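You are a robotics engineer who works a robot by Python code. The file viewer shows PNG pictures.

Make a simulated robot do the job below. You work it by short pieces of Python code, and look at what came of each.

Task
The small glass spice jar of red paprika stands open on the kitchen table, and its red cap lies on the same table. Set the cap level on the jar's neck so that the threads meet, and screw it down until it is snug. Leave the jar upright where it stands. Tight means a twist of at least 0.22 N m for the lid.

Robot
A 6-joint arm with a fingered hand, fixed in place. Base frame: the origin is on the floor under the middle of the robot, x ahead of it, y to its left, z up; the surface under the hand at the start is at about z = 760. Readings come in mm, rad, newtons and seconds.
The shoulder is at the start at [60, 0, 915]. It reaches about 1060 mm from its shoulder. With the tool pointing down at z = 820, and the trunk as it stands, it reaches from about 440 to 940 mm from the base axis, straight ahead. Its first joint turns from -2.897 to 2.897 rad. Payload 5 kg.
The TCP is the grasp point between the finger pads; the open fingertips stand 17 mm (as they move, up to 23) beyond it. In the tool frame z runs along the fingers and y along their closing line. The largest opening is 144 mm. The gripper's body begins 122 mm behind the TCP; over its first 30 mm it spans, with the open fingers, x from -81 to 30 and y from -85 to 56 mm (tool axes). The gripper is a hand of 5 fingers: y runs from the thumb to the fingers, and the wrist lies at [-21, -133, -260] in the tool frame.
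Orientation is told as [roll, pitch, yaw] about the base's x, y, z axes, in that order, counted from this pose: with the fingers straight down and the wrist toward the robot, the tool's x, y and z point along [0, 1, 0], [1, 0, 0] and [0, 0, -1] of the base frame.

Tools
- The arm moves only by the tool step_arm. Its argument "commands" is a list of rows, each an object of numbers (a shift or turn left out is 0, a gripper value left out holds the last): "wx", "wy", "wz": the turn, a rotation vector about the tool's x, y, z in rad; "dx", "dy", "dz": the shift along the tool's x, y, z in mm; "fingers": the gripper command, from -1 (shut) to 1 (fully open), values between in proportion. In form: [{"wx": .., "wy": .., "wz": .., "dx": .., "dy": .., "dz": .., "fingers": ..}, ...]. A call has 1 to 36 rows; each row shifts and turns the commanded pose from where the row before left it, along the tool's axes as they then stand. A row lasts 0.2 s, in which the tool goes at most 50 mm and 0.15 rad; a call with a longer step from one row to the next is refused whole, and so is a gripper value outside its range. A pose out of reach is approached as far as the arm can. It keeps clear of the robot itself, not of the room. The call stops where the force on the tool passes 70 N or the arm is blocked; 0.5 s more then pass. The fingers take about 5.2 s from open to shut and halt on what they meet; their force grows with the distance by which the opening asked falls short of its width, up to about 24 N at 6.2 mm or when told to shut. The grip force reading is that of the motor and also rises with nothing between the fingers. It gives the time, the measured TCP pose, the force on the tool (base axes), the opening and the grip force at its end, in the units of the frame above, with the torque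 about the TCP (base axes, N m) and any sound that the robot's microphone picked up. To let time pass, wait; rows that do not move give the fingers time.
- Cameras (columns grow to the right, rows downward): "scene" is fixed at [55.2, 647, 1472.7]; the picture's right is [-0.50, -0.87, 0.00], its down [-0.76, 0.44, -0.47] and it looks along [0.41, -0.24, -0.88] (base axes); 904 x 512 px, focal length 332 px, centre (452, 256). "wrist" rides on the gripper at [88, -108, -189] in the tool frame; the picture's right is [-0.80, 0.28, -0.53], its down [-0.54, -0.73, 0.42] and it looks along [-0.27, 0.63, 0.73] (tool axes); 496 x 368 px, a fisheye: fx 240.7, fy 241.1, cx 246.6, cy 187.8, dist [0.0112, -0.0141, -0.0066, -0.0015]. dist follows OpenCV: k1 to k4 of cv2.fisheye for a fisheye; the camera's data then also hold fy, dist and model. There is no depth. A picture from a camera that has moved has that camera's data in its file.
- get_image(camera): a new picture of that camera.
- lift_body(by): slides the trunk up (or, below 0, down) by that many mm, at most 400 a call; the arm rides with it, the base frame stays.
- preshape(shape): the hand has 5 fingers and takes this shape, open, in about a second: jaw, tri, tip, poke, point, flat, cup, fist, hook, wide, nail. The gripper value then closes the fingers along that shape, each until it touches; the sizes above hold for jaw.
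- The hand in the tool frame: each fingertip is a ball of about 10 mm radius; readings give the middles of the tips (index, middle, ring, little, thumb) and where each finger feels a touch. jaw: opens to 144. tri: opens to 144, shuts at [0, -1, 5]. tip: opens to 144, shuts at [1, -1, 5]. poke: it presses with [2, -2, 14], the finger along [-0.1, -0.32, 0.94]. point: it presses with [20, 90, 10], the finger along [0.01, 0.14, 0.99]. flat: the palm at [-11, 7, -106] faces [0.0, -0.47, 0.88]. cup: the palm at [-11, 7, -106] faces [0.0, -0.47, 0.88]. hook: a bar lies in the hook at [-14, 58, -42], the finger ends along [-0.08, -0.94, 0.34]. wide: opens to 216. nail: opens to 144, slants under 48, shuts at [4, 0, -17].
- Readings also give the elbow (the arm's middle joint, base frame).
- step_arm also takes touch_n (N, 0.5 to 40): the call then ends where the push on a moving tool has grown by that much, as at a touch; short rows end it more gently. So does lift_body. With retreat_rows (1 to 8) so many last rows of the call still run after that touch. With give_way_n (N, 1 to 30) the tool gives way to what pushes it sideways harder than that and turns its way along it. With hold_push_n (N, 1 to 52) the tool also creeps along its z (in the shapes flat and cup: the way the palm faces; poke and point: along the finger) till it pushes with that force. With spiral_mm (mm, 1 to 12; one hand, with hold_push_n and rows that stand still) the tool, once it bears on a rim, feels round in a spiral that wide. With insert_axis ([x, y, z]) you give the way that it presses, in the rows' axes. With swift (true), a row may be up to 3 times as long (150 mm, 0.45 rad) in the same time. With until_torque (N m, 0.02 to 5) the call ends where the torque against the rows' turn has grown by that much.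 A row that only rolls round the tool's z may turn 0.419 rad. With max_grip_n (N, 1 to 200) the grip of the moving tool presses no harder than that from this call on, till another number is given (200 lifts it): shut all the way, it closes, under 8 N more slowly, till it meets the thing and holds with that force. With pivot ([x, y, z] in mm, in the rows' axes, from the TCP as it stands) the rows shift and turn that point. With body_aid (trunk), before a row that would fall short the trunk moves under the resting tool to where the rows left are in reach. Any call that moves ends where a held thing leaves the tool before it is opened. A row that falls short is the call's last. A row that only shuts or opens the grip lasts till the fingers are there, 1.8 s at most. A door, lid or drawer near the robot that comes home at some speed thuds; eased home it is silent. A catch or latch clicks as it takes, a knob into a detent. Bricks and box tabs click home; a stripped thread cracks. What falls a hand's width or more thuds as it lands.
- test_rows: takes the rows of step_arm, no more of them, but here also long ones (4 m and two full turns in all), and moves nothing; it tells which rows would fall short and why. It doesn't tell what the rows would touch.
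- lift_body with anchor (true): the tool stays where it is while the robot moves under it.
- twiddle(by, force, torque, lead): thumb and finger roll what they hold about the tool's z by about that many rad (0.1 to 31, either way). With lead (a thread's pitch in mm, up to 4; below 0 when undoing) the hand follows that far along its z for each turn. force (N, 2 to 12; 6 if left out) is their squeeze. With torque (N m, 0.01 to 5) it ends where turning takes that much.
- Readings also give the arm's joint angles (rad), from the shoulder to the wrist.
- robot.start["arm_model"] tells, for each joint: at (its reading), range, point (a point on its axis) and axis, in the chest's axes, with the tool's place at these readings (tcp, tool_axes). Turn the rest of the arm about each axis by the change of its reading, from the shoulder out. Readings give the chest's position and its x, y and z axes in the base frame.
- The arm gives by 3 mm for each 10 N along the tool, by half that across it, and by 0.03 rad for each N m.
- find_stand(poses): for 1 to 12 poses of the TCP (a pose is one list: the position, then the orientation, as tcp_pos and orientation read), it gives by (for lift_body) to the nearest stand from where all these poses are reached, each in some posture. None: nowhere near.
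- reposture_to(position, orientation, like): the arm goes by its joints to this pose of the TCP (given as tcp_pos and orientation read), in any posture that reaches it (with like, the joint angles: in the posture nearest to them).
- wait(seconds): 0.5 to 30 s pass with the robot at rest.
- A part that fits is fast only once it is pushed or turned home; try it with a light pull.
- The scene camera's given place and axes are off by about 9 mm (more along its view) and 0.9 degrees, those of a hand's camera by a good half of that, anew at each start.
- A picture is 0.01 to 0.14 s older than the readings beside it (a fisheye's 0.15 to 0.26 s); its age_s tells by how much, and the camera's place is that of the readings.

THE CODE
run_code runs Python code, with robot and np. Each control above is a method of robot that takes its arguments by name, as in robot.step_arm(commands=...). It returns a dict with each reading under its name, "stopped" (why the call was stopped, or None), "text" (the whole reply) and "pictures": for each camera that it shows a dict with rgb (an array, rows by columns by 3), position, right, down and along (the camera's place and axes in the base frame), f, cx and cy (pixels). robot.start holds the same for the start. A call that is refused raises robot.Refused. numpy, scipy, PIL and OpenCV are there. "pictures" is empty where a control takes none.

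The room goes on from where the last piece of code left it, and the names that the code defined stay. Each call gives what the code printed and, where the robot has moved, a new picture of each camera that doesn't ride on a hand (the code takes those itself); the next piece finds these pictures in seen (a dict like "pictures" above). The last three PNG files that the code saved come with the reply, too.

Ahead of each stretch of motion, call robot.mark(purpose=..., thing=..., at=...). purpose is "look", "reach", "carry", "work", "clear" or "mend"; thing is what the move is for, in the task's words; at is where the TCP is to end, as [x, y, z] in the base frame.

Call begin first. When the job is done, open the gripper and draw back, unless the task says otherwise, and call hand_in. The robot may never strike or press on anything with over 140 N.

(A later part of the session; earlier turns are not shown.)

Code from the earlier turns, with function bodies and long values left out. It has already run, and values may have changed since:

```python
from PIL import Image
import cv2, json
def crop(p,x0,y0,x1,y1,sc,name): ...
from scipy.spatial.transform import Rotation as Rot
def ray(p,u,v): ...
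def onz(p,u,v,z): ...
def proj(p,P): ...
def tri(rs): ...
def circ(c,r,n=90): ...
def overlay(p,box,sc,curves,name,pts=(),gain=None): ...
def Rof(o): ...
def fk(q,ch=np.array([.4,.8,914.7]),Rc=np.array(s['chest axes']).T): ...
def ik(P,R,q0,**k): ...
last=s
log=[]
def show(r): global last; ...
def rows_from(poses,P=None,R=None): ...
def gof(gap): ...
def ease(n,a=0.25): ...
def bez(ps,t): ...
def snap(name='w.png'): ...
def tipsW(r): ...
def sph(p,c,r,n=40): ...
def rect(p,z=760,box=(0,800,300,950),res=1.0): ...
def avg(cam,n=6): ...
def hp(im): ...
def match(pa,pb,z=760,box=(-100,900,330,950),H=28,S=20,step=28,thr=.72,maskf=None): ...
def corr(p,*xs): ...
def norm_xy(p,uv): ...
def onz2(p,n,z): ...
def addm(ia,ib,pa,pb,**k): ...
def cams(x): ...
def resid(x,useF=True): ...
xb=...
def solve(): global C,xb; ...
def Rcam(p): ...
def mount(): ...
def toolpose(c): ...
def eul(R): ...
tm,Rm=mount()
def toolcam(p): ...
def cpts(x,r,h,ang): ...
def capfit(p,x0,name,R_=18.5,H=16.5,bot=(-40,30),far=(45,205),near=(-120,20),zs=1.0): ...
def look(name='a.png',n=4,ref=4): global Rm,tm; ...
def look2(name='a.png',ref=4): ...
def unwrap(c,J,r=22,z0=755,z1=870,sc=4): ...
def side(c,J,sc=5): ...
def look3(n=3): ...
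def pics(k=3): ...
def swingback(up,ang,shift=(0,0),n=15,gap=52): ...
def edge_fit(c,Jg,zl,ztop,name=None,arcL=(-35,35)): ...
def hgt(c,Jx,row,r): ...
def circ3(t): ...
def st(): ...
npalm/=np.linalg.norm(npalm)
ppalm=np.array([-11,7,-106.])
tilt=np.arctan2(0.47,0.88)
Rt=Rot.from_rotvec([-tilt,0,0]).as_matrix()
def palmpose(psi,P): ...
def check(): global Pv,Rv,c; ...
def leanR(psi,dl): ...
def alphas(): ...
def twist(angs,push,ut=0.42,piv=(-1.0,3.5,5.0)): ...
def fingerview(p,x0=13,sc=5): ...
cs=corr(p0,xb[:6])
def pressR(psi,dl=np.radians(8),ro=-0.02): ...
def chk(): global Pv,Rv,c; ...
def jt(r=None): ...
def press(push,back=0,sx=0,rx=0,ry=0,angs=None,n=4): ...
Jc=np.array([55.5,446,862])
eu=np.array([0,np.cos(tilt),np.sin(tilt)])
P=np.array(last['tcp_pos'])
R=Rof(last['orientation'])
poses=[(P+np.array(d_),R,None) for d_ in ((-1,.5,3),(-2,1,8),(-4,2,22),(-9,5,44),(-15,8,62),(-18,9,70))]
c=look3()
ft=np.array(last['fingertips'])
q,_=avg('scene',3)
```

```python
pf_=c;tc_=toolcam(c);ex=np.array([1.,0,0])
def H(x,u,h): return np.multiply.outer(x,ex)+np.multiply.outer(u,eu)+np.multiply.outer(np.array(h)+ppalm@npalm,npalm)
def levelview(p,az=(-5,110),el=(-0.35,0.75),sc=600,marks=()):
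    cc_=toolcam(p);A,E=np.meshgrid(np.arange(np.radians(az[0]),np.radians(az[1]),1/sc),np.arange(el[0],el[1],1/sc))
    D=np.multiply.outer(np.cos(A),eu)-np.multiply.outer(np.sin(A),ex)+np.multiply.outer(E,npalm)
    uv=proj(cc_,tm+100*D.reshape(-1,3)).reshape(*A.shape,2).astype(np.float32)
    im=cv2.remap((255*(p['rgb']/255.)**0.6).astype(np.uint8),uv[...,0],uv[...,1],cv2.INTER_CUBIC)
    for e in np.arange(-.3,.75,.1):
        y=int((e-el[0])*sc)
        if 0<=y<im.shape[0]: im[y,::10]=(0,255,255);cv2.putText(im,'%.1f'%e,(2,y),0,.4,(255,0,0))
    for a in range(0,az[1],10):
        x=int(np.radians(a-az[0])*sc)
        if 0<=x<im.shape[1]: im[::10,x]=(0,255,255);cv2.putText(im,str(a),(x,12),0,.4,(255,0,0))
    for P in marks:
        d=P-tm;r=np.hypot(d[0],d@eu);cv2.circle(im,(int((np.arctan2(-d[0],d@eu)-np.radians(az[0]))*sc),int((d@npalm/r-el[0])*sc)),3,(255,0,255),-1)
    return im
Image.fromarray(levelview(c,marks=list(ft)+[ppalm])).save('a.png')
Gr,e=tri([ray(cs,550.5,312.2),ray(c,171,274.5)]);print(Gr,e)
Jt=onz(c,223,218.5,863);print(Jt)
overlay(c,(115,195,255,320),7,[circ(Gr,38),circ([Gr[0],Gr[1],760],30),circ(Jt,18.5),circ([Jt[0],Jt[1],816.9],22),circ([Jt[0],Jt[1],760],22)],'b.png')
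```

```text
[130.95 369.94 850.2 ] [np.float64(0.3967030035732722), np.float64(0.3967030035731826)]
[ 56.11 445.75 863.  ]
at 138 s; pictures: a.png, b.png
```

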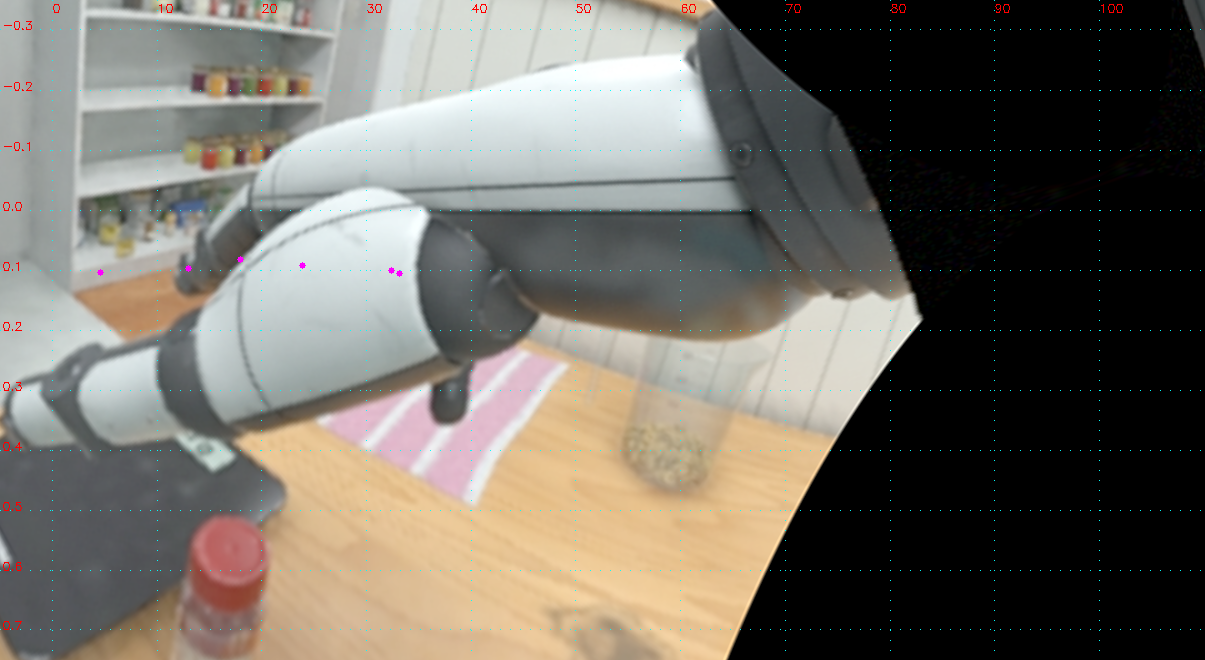

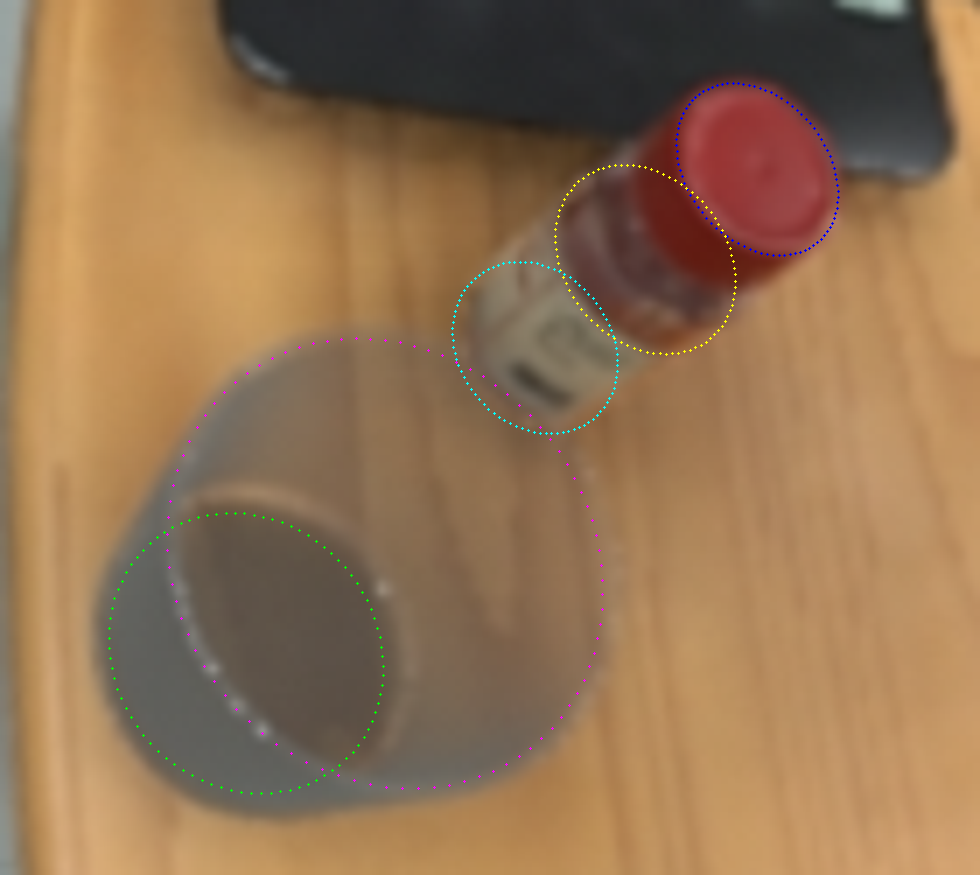

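```python
show(robot.wait(seconds=0.5))
c=look3(5);ft=np.array(last['fingertips']);print(np.c_[ft[:,0],ft@eu,(ft-ppalm)@npalm])
Image.fromarray(levelview(c,az=(-5,85),el=(-.3,.5),sc=800,marks=list(ft)+[ppalm])).save('a.png')
q,_=avg('scene',3);cs1=corr(q,xb[:6]);Pv,Rv=toolpose(c)
cur=[H(np.full(40,x),np.linspace(-160,120,40),np.full(40,-12.))@Rv.T+Pv for x in (-60,-20,20)]+[H(np.linspace(-80,70,30),np.full(30,u),np.full(30,-12.))@Rv.T+Pv for u in (-100,-50,0,50)]
overlay(cs1,(480,180,660,430),4,cur,'c.png')
```

```text
t: 139.0
tcp_pos: [111.3, 414.3, 936.2]
orientation: [-0.023, -0.144, 2.654]
force: [0.5, -0.6, 0.0]
mean force: [0.04, 0.16, -0.17]
torque: [0.02, 0.01, 0.0]
finger_gap: 0.2
grasp_force: 0.1
shape: flat
fingertips: [[15.7, 133.1, -30.2], [-14.7, 149.6, -27.2], [-46.8, 139.0, -34.6], [-78.2, 107.6, -50.7], [59.3, 80.0, -66.0]]
joint angles: [-1.03, -0.099, 0.0, 1.998, 0.326, 1.628, -2.346]
elbow: [65.4, 1.3, 1271.3]
trunk travel left (down, up): [-324.0, 266.0]
chest position: [0.2, 1.9, 914.9]
chest axes: [[1.0, 0.0, 0.0001], [0.0, 1.0, -0.0013], [-0.0001, 0.0013, 1.0]]
vis [112.01 413.38 936.47] [ -1.29  -8.19 151.89]
[[ 15.7  103.18   7.45]
 [-14.7  119.14   2.33]
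 [-46.8  106.31   0.79]
 [-78.2   71.03   1.39]
 [ 59.3   39.47   0.89]]
at 139 s; pictures: scene, a.png, c.png
```

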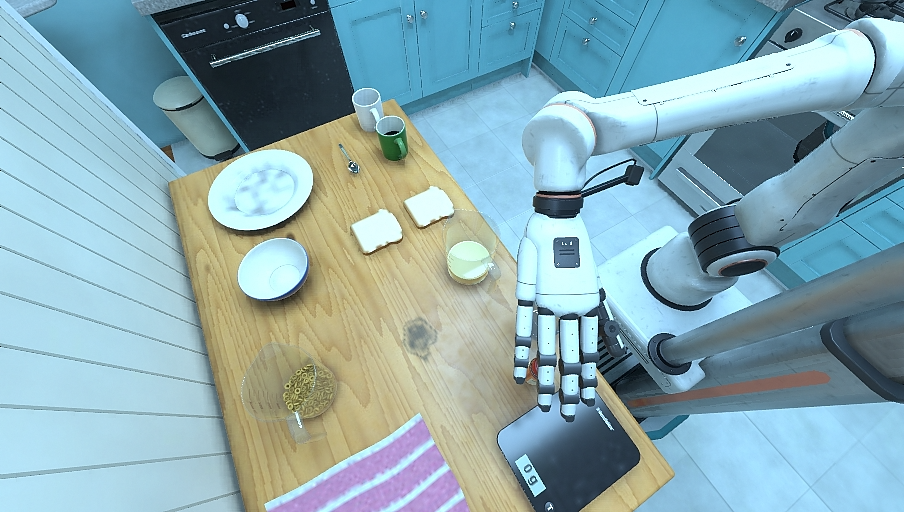

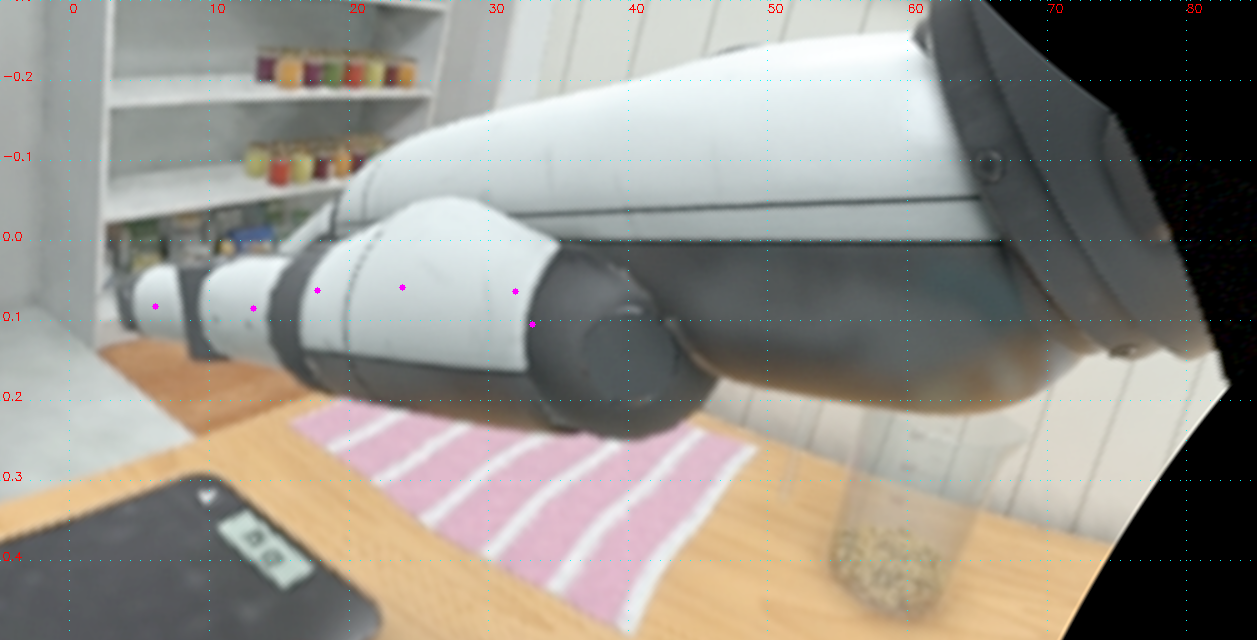

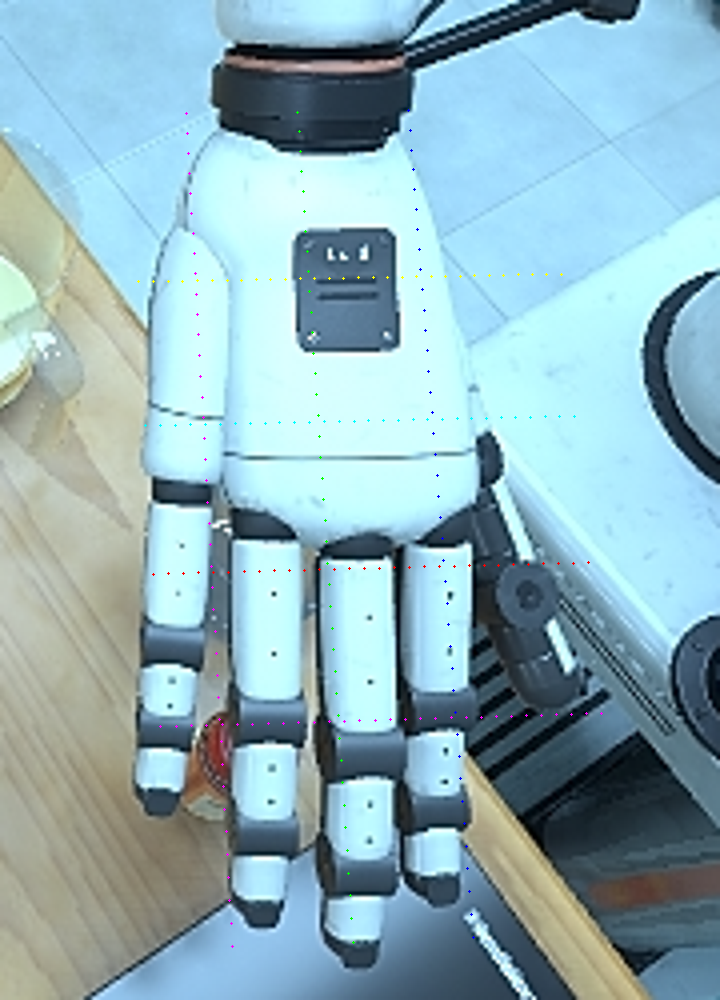

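```python
Jc=np.array([56.1,445.7,863.3]);pc=H(np.array(-18.),np.array(-44.),0.)
def palmR(psi,lean=tilt): return leanR(np.radians(psi),lean)
Rg=palmR(140);G=Jc+[0,0,28]-Rg@pc;print(pc,G)
robot.mark(purpose='reach',thing='red cap',at=[float(x) for x in G-[0,0,28]])
show(robot.lift_body(by=-200,anchor=True))
P=np.array(last['tcp_pos']);R=Rof(last['orientation']);dw=Rot.from_matrix(R.T@Rg).as_rotvec()
A=P+R@pc;B=Jc+[0,0,28]
poses=[]
for t in ease(12,.3):
    Rn=R@Rot.from_rotvec(dw*t).as_matrix();X=bez([A,[B[0],B[1],A[2]-30],B],t);poses.append((X-Rn@pc,Rn,None))
    Pn=poses[-1][0];print(X.round(),'tips z',(ft@Rn.T+Pn)[:,2].round(),'wrist',(Pn+Rn@[-21,-133,-260]).round(),'cam',(Pn+Rn@tm).round())
tr=robot.test_rows(commands=rows_from(poses+[(Jc-[0,0,15]-palmR(a)@pc,palmR(a),None) for a in (140,130,120,110,100,90)]));print(tr['text'])
```

```text
[ -18.      6.79 -106.11] [ 10.82 460.19 794.5 ]
t: 142.6
tcp_pos: [111.3, 414.5, 936.4]
orientation: [-0.023, -0.144, 2.654]
force: [0.1, -0.3, 0.5]
torque: [0.01, 0.0, -0.02]
finger_gap: 0.2
grasp_force: 0.1
shape: flat
fingertips: [[16.0, 133.6, -31.6], [-14.7, 149.6, -27.2], [-46.8, 139.0, -34.6], [-78.2, 107.6, -50.7], [59.1, 79.7, -67.1]]
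joint angles: [-1.03, -0.094, 0.0, 1.506, 0.08, 2.103, -2.229]
elbow: [64.5, 4.2, 1074.6]
trunk travel left (down, up): [-124.0, 466.0]
chest position: [0.3, 1.0, 716.8]
chest axes: [[1.0, 0.0, 0.0001], [0.0, 1.0, -0.0013], [-0.0001, 0.0013, 1.0]]
[ 124.  425. 1042.] tips z [ 985.  985.  991. 1003. 1011.] wrist [ 266.  348. 1173.] cam [ 190.  272. 1105.]
[ 117.  427. 1038.] tips z [ 984.  984.  991. 1002. 1009.] wrist [ 260.  348. 1167.] cam [ 183.  273. 1100.]
[ 107.  430. 1032.] tips z [ 981.  982.  988.  999. 1005.] wrist [ 252.  347. 1156.] cam [ 171.  274. 1089.]
[  94.  434. 1021.] tips z [976. 977. 983. 992. 997.] wrist [ 241.  345. 1138.] cam [ 157.  275. 1073.]
[  83.  437. 1007.] tips z [967. 970. 975. 982. 986.] wrist [ 232.  343. 1116.] cam [ 143.  276. 1053.]
[ 74. 440. 990.] tips z [957. 960. 964. 970. 973.] wrist [ 224.  340. 1092.] cam [ 132.  277. 1031.]
[ 66. 443. 971.] tips z [943. 947. 951. 955. 958.] wrist [ 218.  336. 1066.] cam [ 122.  277. 1006.]
[ 61. 444. 949.] tips z [928. 932. 935. 938. 939.] wrist [ 213.  332. 1036.] cam [114. 276. 979.]
[ 58. 445. 925.] tips z [910. 915. 917. 918. 920.] wrist [ 210.  328. 1005.] cam [108. 276. 950.]
[ 56. 446. 907.] tips z [896. 901. 903. 903. 904.] wrist [209. 325. 981.] cam [104. 275. 928.]
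[ 56. 446. 895.] tips z [887. 892. 894. 893. 894.] wrist [208. 323. 966.] cam [102. 274. 914.]
[ 56. 446. 891.] tips z [884. 889. 891. 890. 890.] wrist [208. 322. 961.] cam [102. 274. 910.]
every row is in reach
fingertips at the last pose, as now bent (base frame): [[21.0, 592.0, 842.0], [52.0, 609.0, 846.0], [83.0, 596.0, 847.0], [115.0, 560.0, 847.0], [-21.0, 528.0, 848.0]]
at 143 s; pictures: scene
```

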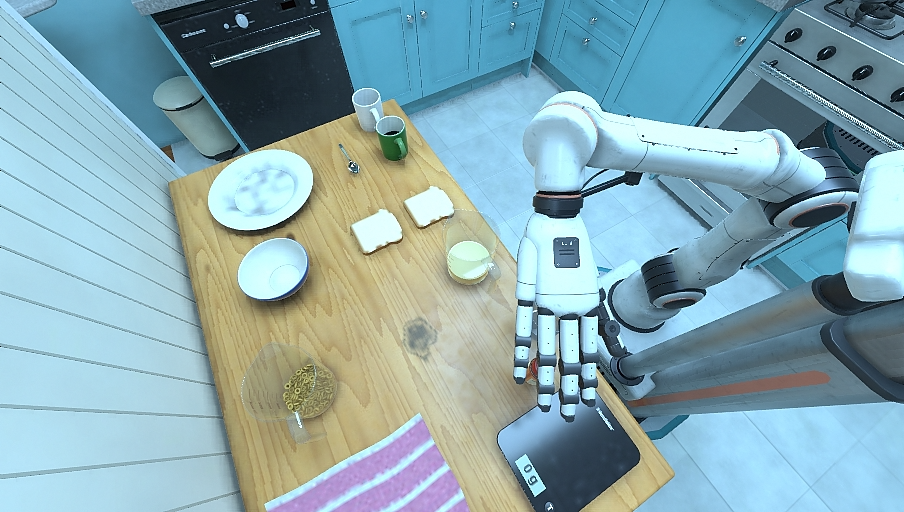

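```python
Rg=palmR(135);dw=Rot.from_matrix(R.T@Rg).as_rotvec();B=Jc+[0,0,32]
poses=[]
for t in ease(12,.3):
    Rn=R@Rot.from_rotvec(dw*t).as_matrix();X=bez([A,[B[0],B[1],A[2]-30],B],t);poses.append((X-Rn@pc,Rn,None))
show(robot.step_arm(commands=rows_from(poses)))
def pchk():
    global c,Pv,Rv
    c=look3(4);Pv,Rv=toolpose(c);print('palm at',Pv+Rv@pc,'normal',Rv@npalm)
    mk=np.vstack([circ(Jc,18.5,14),circ(Gr,39,24),circ([Jc[0],Jc[1],760],20,14)])
    Image.fromarray(levelview(c,az=(0,85),el=(-.15,1.0),sc=700,marks=list((mk-Pv)@Rv)+[pc])).save('a.png');pics(2)
J2=Jc;pchk()
```

```text
t: 145.6
tcp_pos: [13.2, 462.0, 800.8]
orientation: [0.003, -0.489, 2.359]
force: [0.0, 0.2, 0.1]
torque: [-0.04, 0.0, -0.03]
finger_gap: 0.2
grasp_force: 0.1
shape: flat
fingertips: [[16.0, 133.6, -31.6], [-14.7, 149.6, -27.2], [-46.8, 139.0, -34.6], [-78.2, 107.6, -50.7], [58.0, 79.5, -67.0]]
joint angles: [-1.147, -0.288, 0.0, 2.197, 0.873, 1.318, -2.122]
elbow: [36.0, -57.0, 1068.5]
joints allow a turn about the tool's z of: [0.698, -0.873]
trunk travel left (down, up): [-124.0, 466.0]
chest position: [0.2, 0.9, 716.8]
chest axes: [[1.0, 0.0, 0.0003], [0.0, 1.0, -0.0012], [-0.0003, 0.0012, 1.0]]
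vis [ 12.91 462.56 801.63] [  0.   -28.11 135.11]
palm at [ 56.79 444.25 898.42] normal [-0.  0. -1.]
at 146 s; pictures: scene, a.png, b.png, c.png
```

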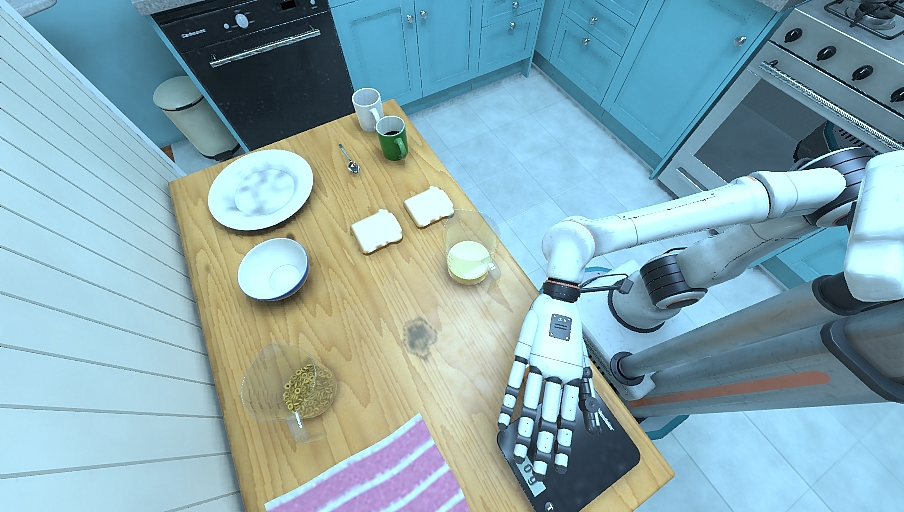

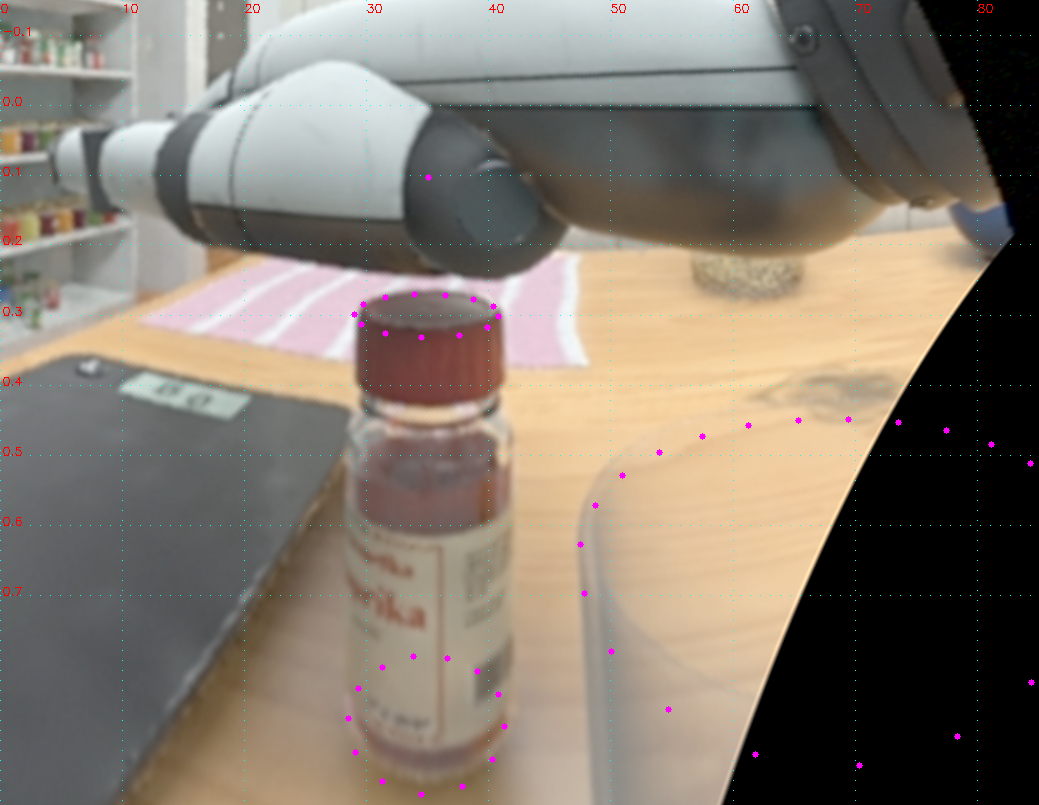

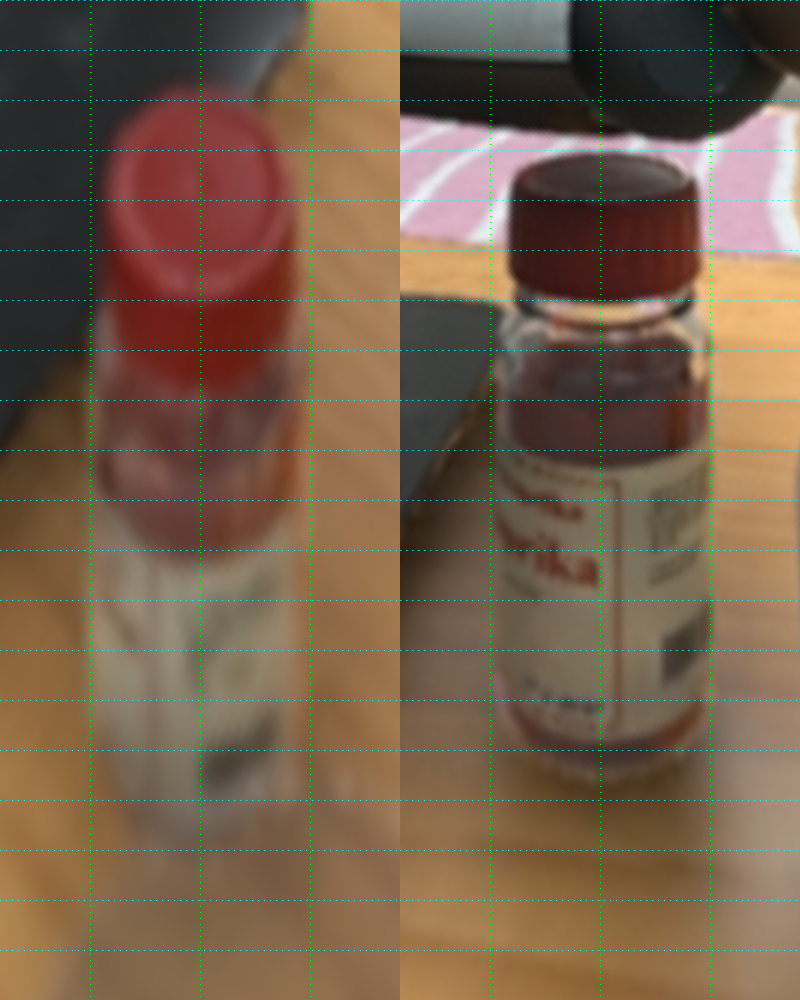

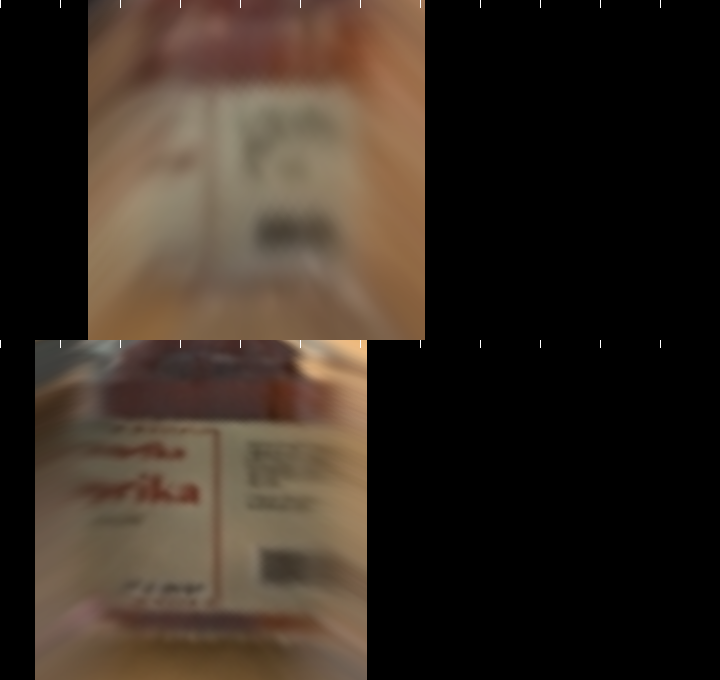

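```python
P=np.array(last['tcp_pos']);R=Rof(last['orientation'])
poses=[(P+np.array([0,1.2*min(1,k/3),-z]),R,None) for k,z in enumerate((5,10,15,20,24,27,29,31,33,35,37,39,41),1)]
show(robot.step_arm(commands=rows_from(poses),touch_n=2.5))
def pt_(r=None):
    r=r or last;F=np.array(r.get('mean force') or r['force']) if r.get('usemean') else np.array(r['force']);R=Rof(r['orientation'])
    T=np.array(r['torque'])-np.cross(R@pc/1000,F);Rh=Rof([0,0,r['orientation'][2]]);print('about palm (hand axes)',Rh.T@T,'F',Rh.T@F,'Tz',round(T[2],3));return T
pt_();pchk()
```

```text
t: 148.8
tcp_pos: [11.3, 463.2, 762.2]
orientation: [0.003, -0.486, 2.361]
force: [0.4, 0.5, 1.3]
torque: [-0.07, -0.07, -0.02]
finger_gap: 0.2
grasp_force: 0.0
shape: flat
fingertips: [[16.0, 133.6, -31.6], [-14.7, 149.6, -27.2], [-46.8, 139.0, -34.6], [-78.2, 107.6, -50.7], [58.0, 79.5, -67.0]]
joint angles: [-1.152, -0.25, 0.0, 2.26, 0.934, 1.274, -2.211]
elbow: [37.9, -47.7, 1069.1]
joints allow a turn about the tool's z of: [0.698, -0.873]
trunk travel left (down, up): [-126.0, 464.0]
chest position: [0.2, 0.9, 716.8]
chest axes: [[1.0, 0.0, 0.0003], [0.0, 1.0, -0.0012], [-0.0003, 0.0012, 1.0]]
stopped in row 13: the force on the tool changed by as much as was asked; the commanded pose now lies on the row's line, as far along as the tool got
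about palm (hand axes) [ 0.04 -0.04  0.05] F [-0.64  0.07 -1.3 ] Tz -0.049
vis [ 13.92 463.66 764.09] [  0.09 -27.92 135.  ]
palm at [ 57.64 445.62 861.01] normal [ 0. -0. -1.]
at 149 s; pictures: scene, a.png, b.png, c.png
```

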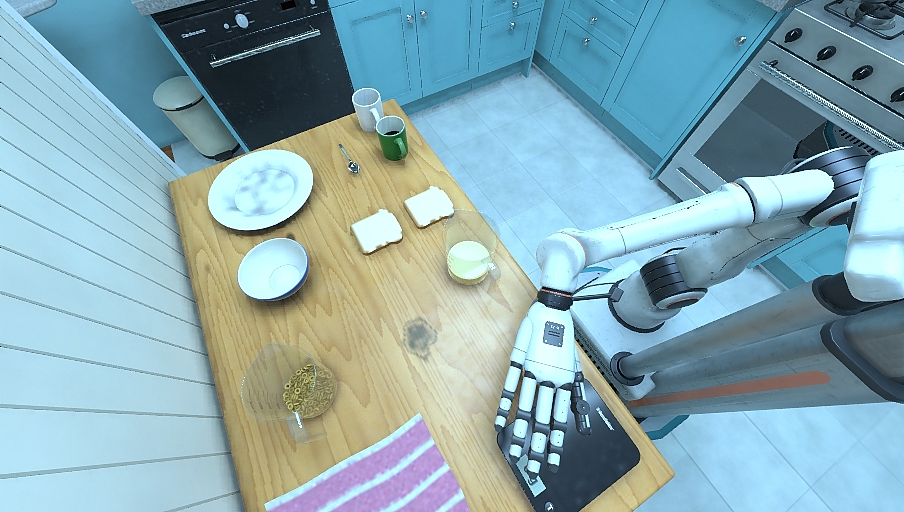

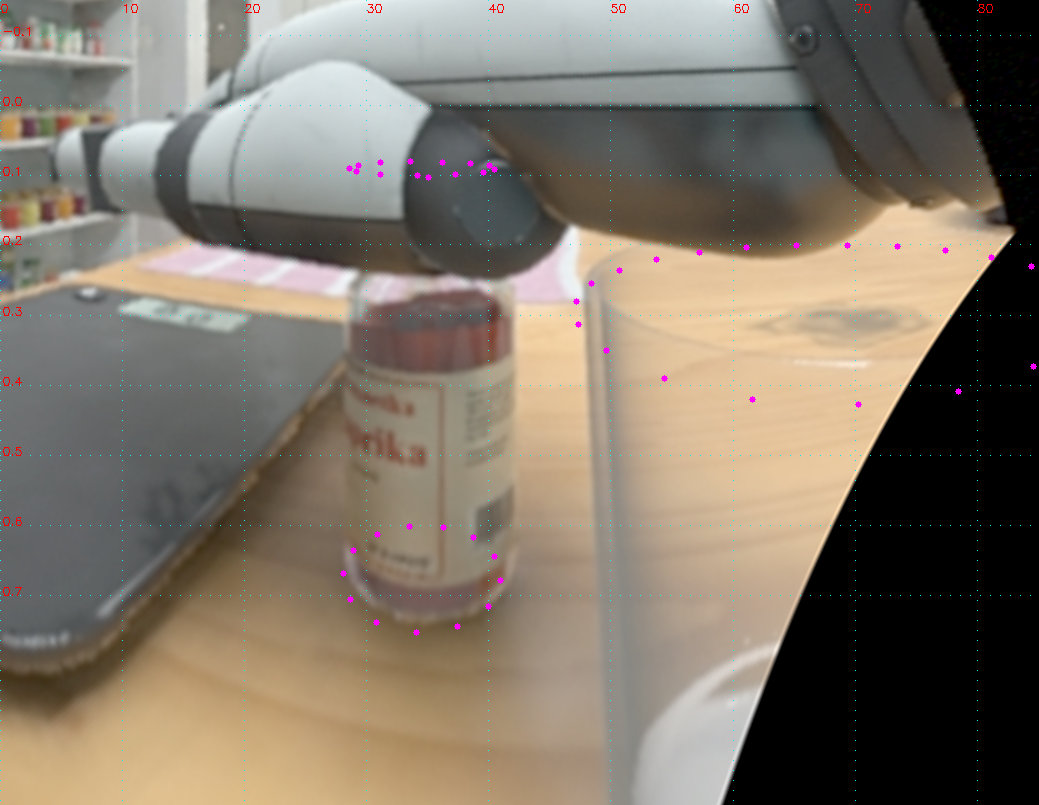

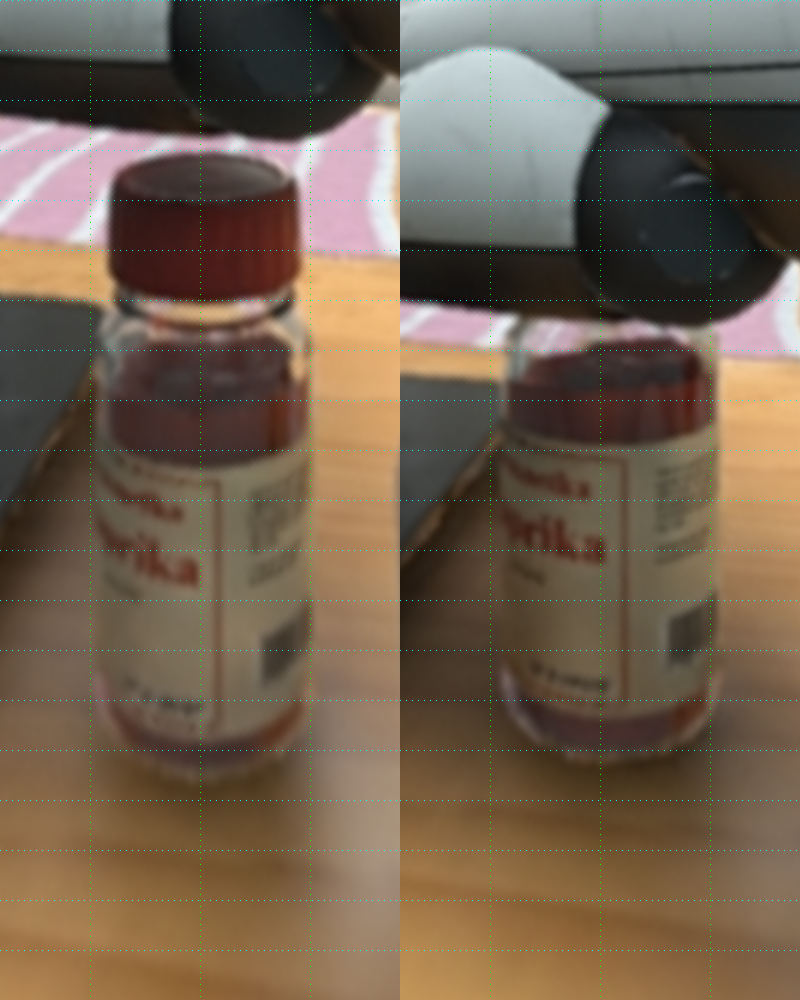

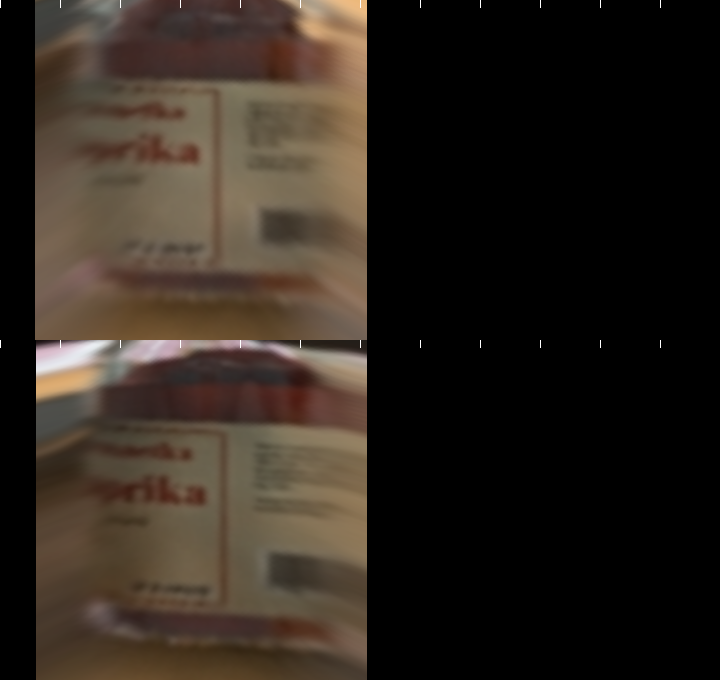

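```python
robot.mark(purpose='work',thing='red cap',at=[20,475,760])
def cop(sec=0.5):
    show(robot.wait(seconds=sec));r=last;F=np.array(r['mean force']);R=Rof(r['orientation']);Rh=Rof([0,0,r['orientation'][2]])
    T=(np.array(r['torque'])+log[-2]['torque'])/2-np.cross(R@pc/1000,F)
    top=np.array([-T[1],T[0],0])/F[2]*1000;base=top-np.r_[F[:2],0]/F[2]*100
    print('F(hand)',(Rh.T@F).round(2),'CoP top (x,u)',(Rh.T@top)[:2].round(1),'CoP table',(Rh.T@base)[:2].round(1),'Tz',round(T[2],3),'palm',np.array(r['tcp_pos'])+R@pc)
show(robot.step_arm(commands=[dict(wz=0.0)]*3,hold_push_n=6));cop();pchk()
```

```text
t: 149.5
tcp_pos: [12.1, 464.3, 761.7]
orientation: [0.001, -0.486, 2.361]
force: [-0.3, 0.0, 5.6]
mean force: [-0.19, 0.44, 3.42]
torque: [-0.14, -0.22, 0.01]
finger_gap: 0.2
grasp_force: 0.0
shape: flat
fingertips: [[16.0, 133.6, -31.6], [-14.7, 149.6, -27.2], [-46.8, 139.0, -34.6], [-78.2, 107.6, -50.7], [58.0, 79.5, -67.0]]
joint angles: [-1.154, -0.248, 0.0, 2.26, 0.935, 1.271, -2.213]
elbow: [37.9, -47.7, 1069.1]
joints allow a turn about the tool's z of: [0.698, -0.873]
trunk travel left (down, up): [-126.0, 464.0]
chest position: [0.1, 0.8, 716.9]
chest axes: [[1.0, 0.0, 0.0004], [0.0, 1.0, -0.001], [-0.0004, 0.001, 1.0]]
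t: 150.0
tcp_pos: [12.2, 464.3, 761.6]
orientation: [0.0, -0.485, 2.362]
force: [-1.0, 0.3, 5.5]
mean force: [-0.34, 0.23, 5.93]
torque: [-0.15, -0.16, 0.03]
finger_gap: 0.2
grasp_force: 0.0
shape: flat
fingertips: [[16.0, 133.6, -31.6], [-14.7, 149.6, -27.2], [-46.8, 139.0, -34.6], [-78.2, 107.6, -50.7], [58.0, 79.5, -67.0]]
joint angles: [-1.154, -0.248, 0.0, 2.258, 0.934, 1.269, -2.211]
elbow: [37.9, -47.7, 1069.1]
trunk travel left (down, up): [-126.0, 464.0]
chest position: [0.2, 0.8, 716.8]
chest axes: [[1.0, 0.0, 0.0003], [0.0, 1.0, -0.001], [-0.0003, 0.001, 1.0]]
F(hand) [ 0.08  0.4  -5.93] CoP top (x,u) [14.1 10.1] CoP table [12.8  3.3] Tz 0.016 palm [ 55.76 446.55 858.64]
vis [ 12.05 464.83 762.83] [ -0.04 -27.72 135.16]
palm at [ 55.42 446.96 859.94] normal [ 0.01 -0.   -1.  ]
at 150 s; pictures: scene, a.png, b.png, c.png
```

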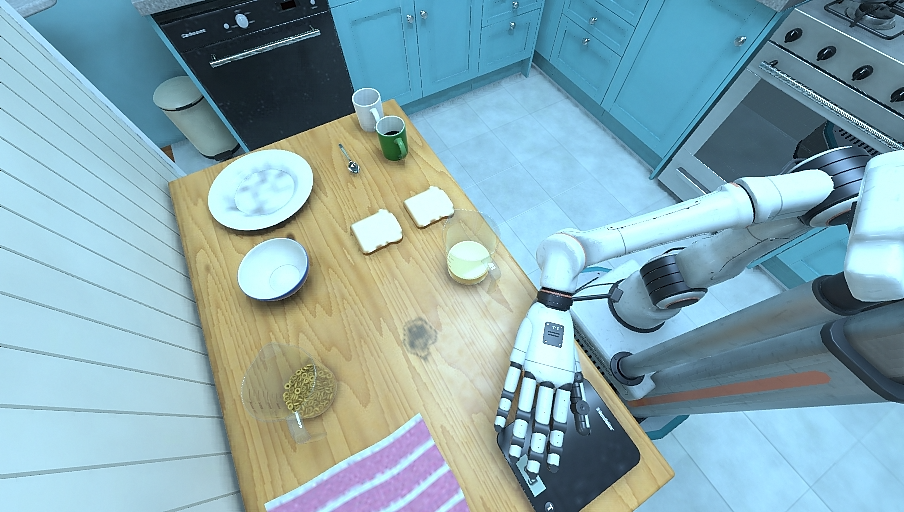

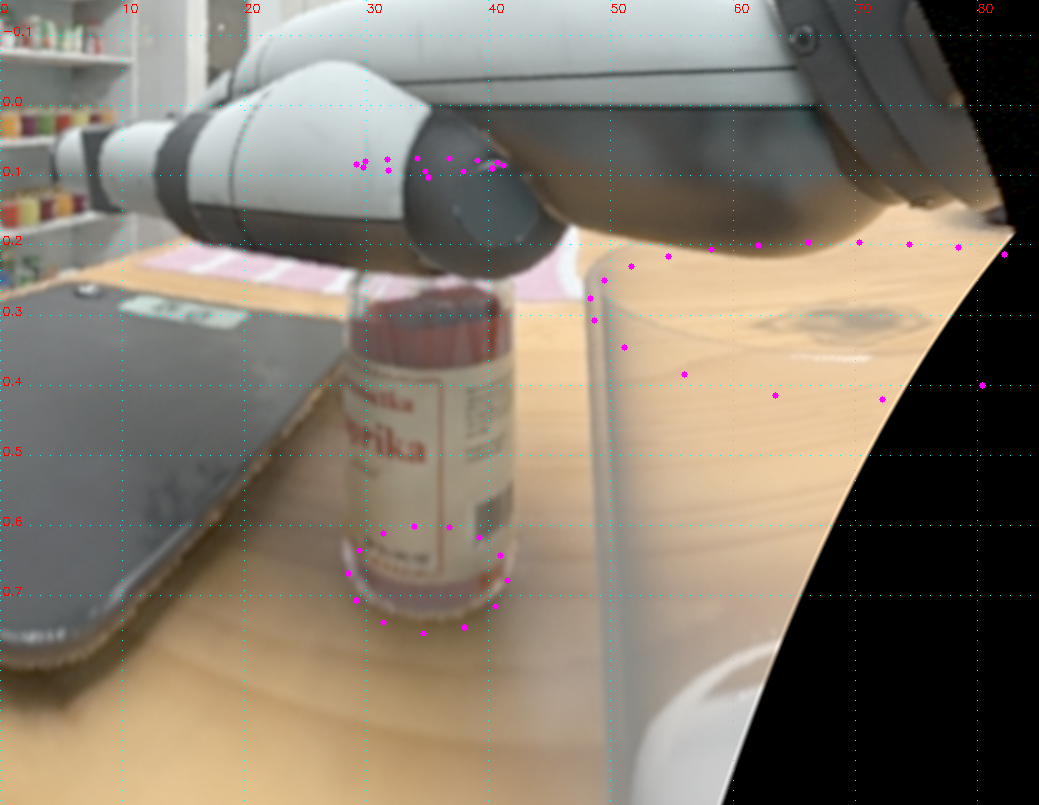

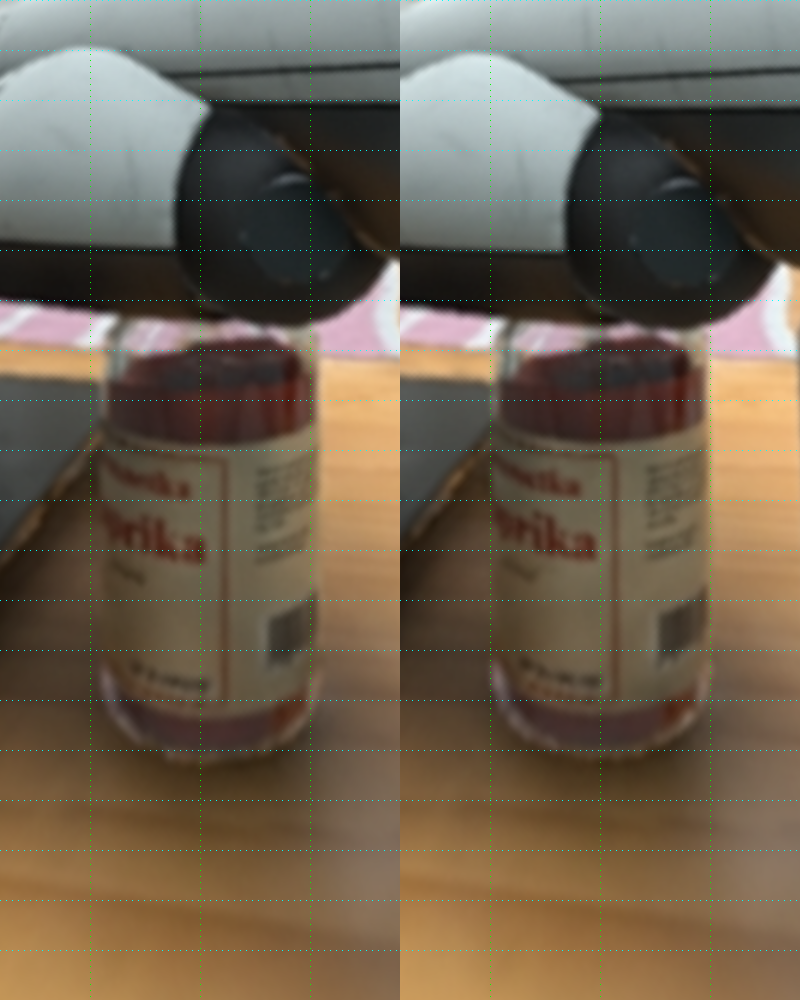

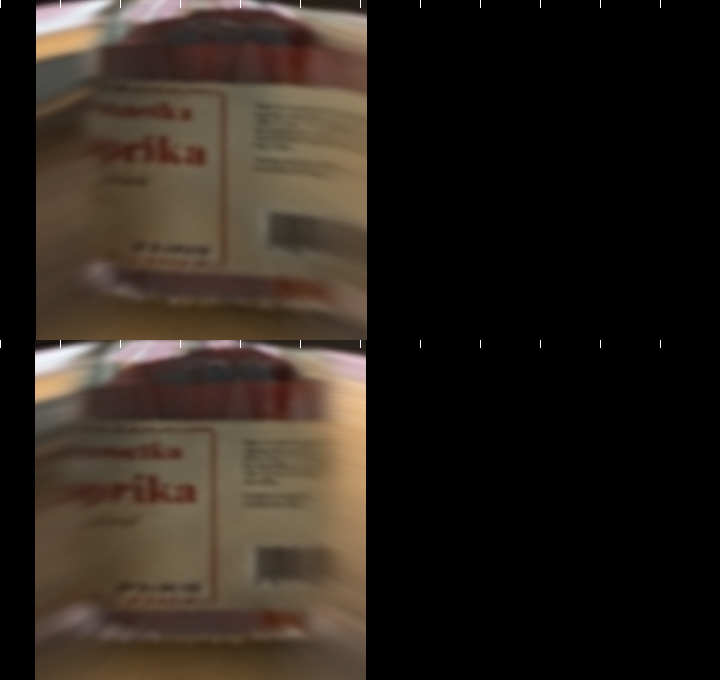

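```python
print(last.keys())
print(last['text'])
print(pc, npalm, eu, Jc, Gr, tilt)
pchk()
```

```text
dict_keys(['stopped', 'text', 't', 'tcp_pos', 'orientation', 'force', 'mean force', 'torque', 'finger_gap', 'grasp_force', 'shape', 'fingertips', 'joint angles', 'elbow', 'trunk travel left (down, up)', 'chest position', 'chest axes', 'pictures'])
t: 150.0
tcp_pos: [12.2, 464.3, 761.6]
orientation: [0.0, -0.485, 2.362]
force: [-1.0, 0.3, 5.5]
mean force: [-0.34, 0.23, 5.93]
torque: [-0.15, -0.16, 0.03]
finger_gap: 0.2
grasp_force: 0.0
shape: flat
fingertips: [[16.0, 133.6, -31.6], [-14.7, 149.6, -27.2], [-46.8, 139.0, -34.6], [-78.2, 107.6, -50.7], [58.0, 79.5, -67.0]]
joint angles: [-1.154, -0.248, 0.0, 2.258, 0.934, 1.269, -2.211]
elbow: [37.9, -47.7, 1069.1]
trunk travel left (down, up): [-126.0, 464.0]
chest position: [0.2, 0.8, 716.8]
chest axes: [[1.0, 0.0, 0.0003], [0.0, 1.0, -0.001], [-0.0003, 0.001, 1.0]]
[ -18.      6.79 -106.11] [ 0.   -0.47  0.88] [0.   0.88 0.47] [ 56.1 445.7 863.3] [130.95 369.94 850.2 ] 0.49054694882690936
vis [ 12.05 464.83 762.83] [ -0.04 -27.72 135.16]
palm at [ 55.42 446.96 859.94] normal [ 0.01 -0.   -1.  ]
at 150 s; pictures: a.png, b.png, c.png
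```

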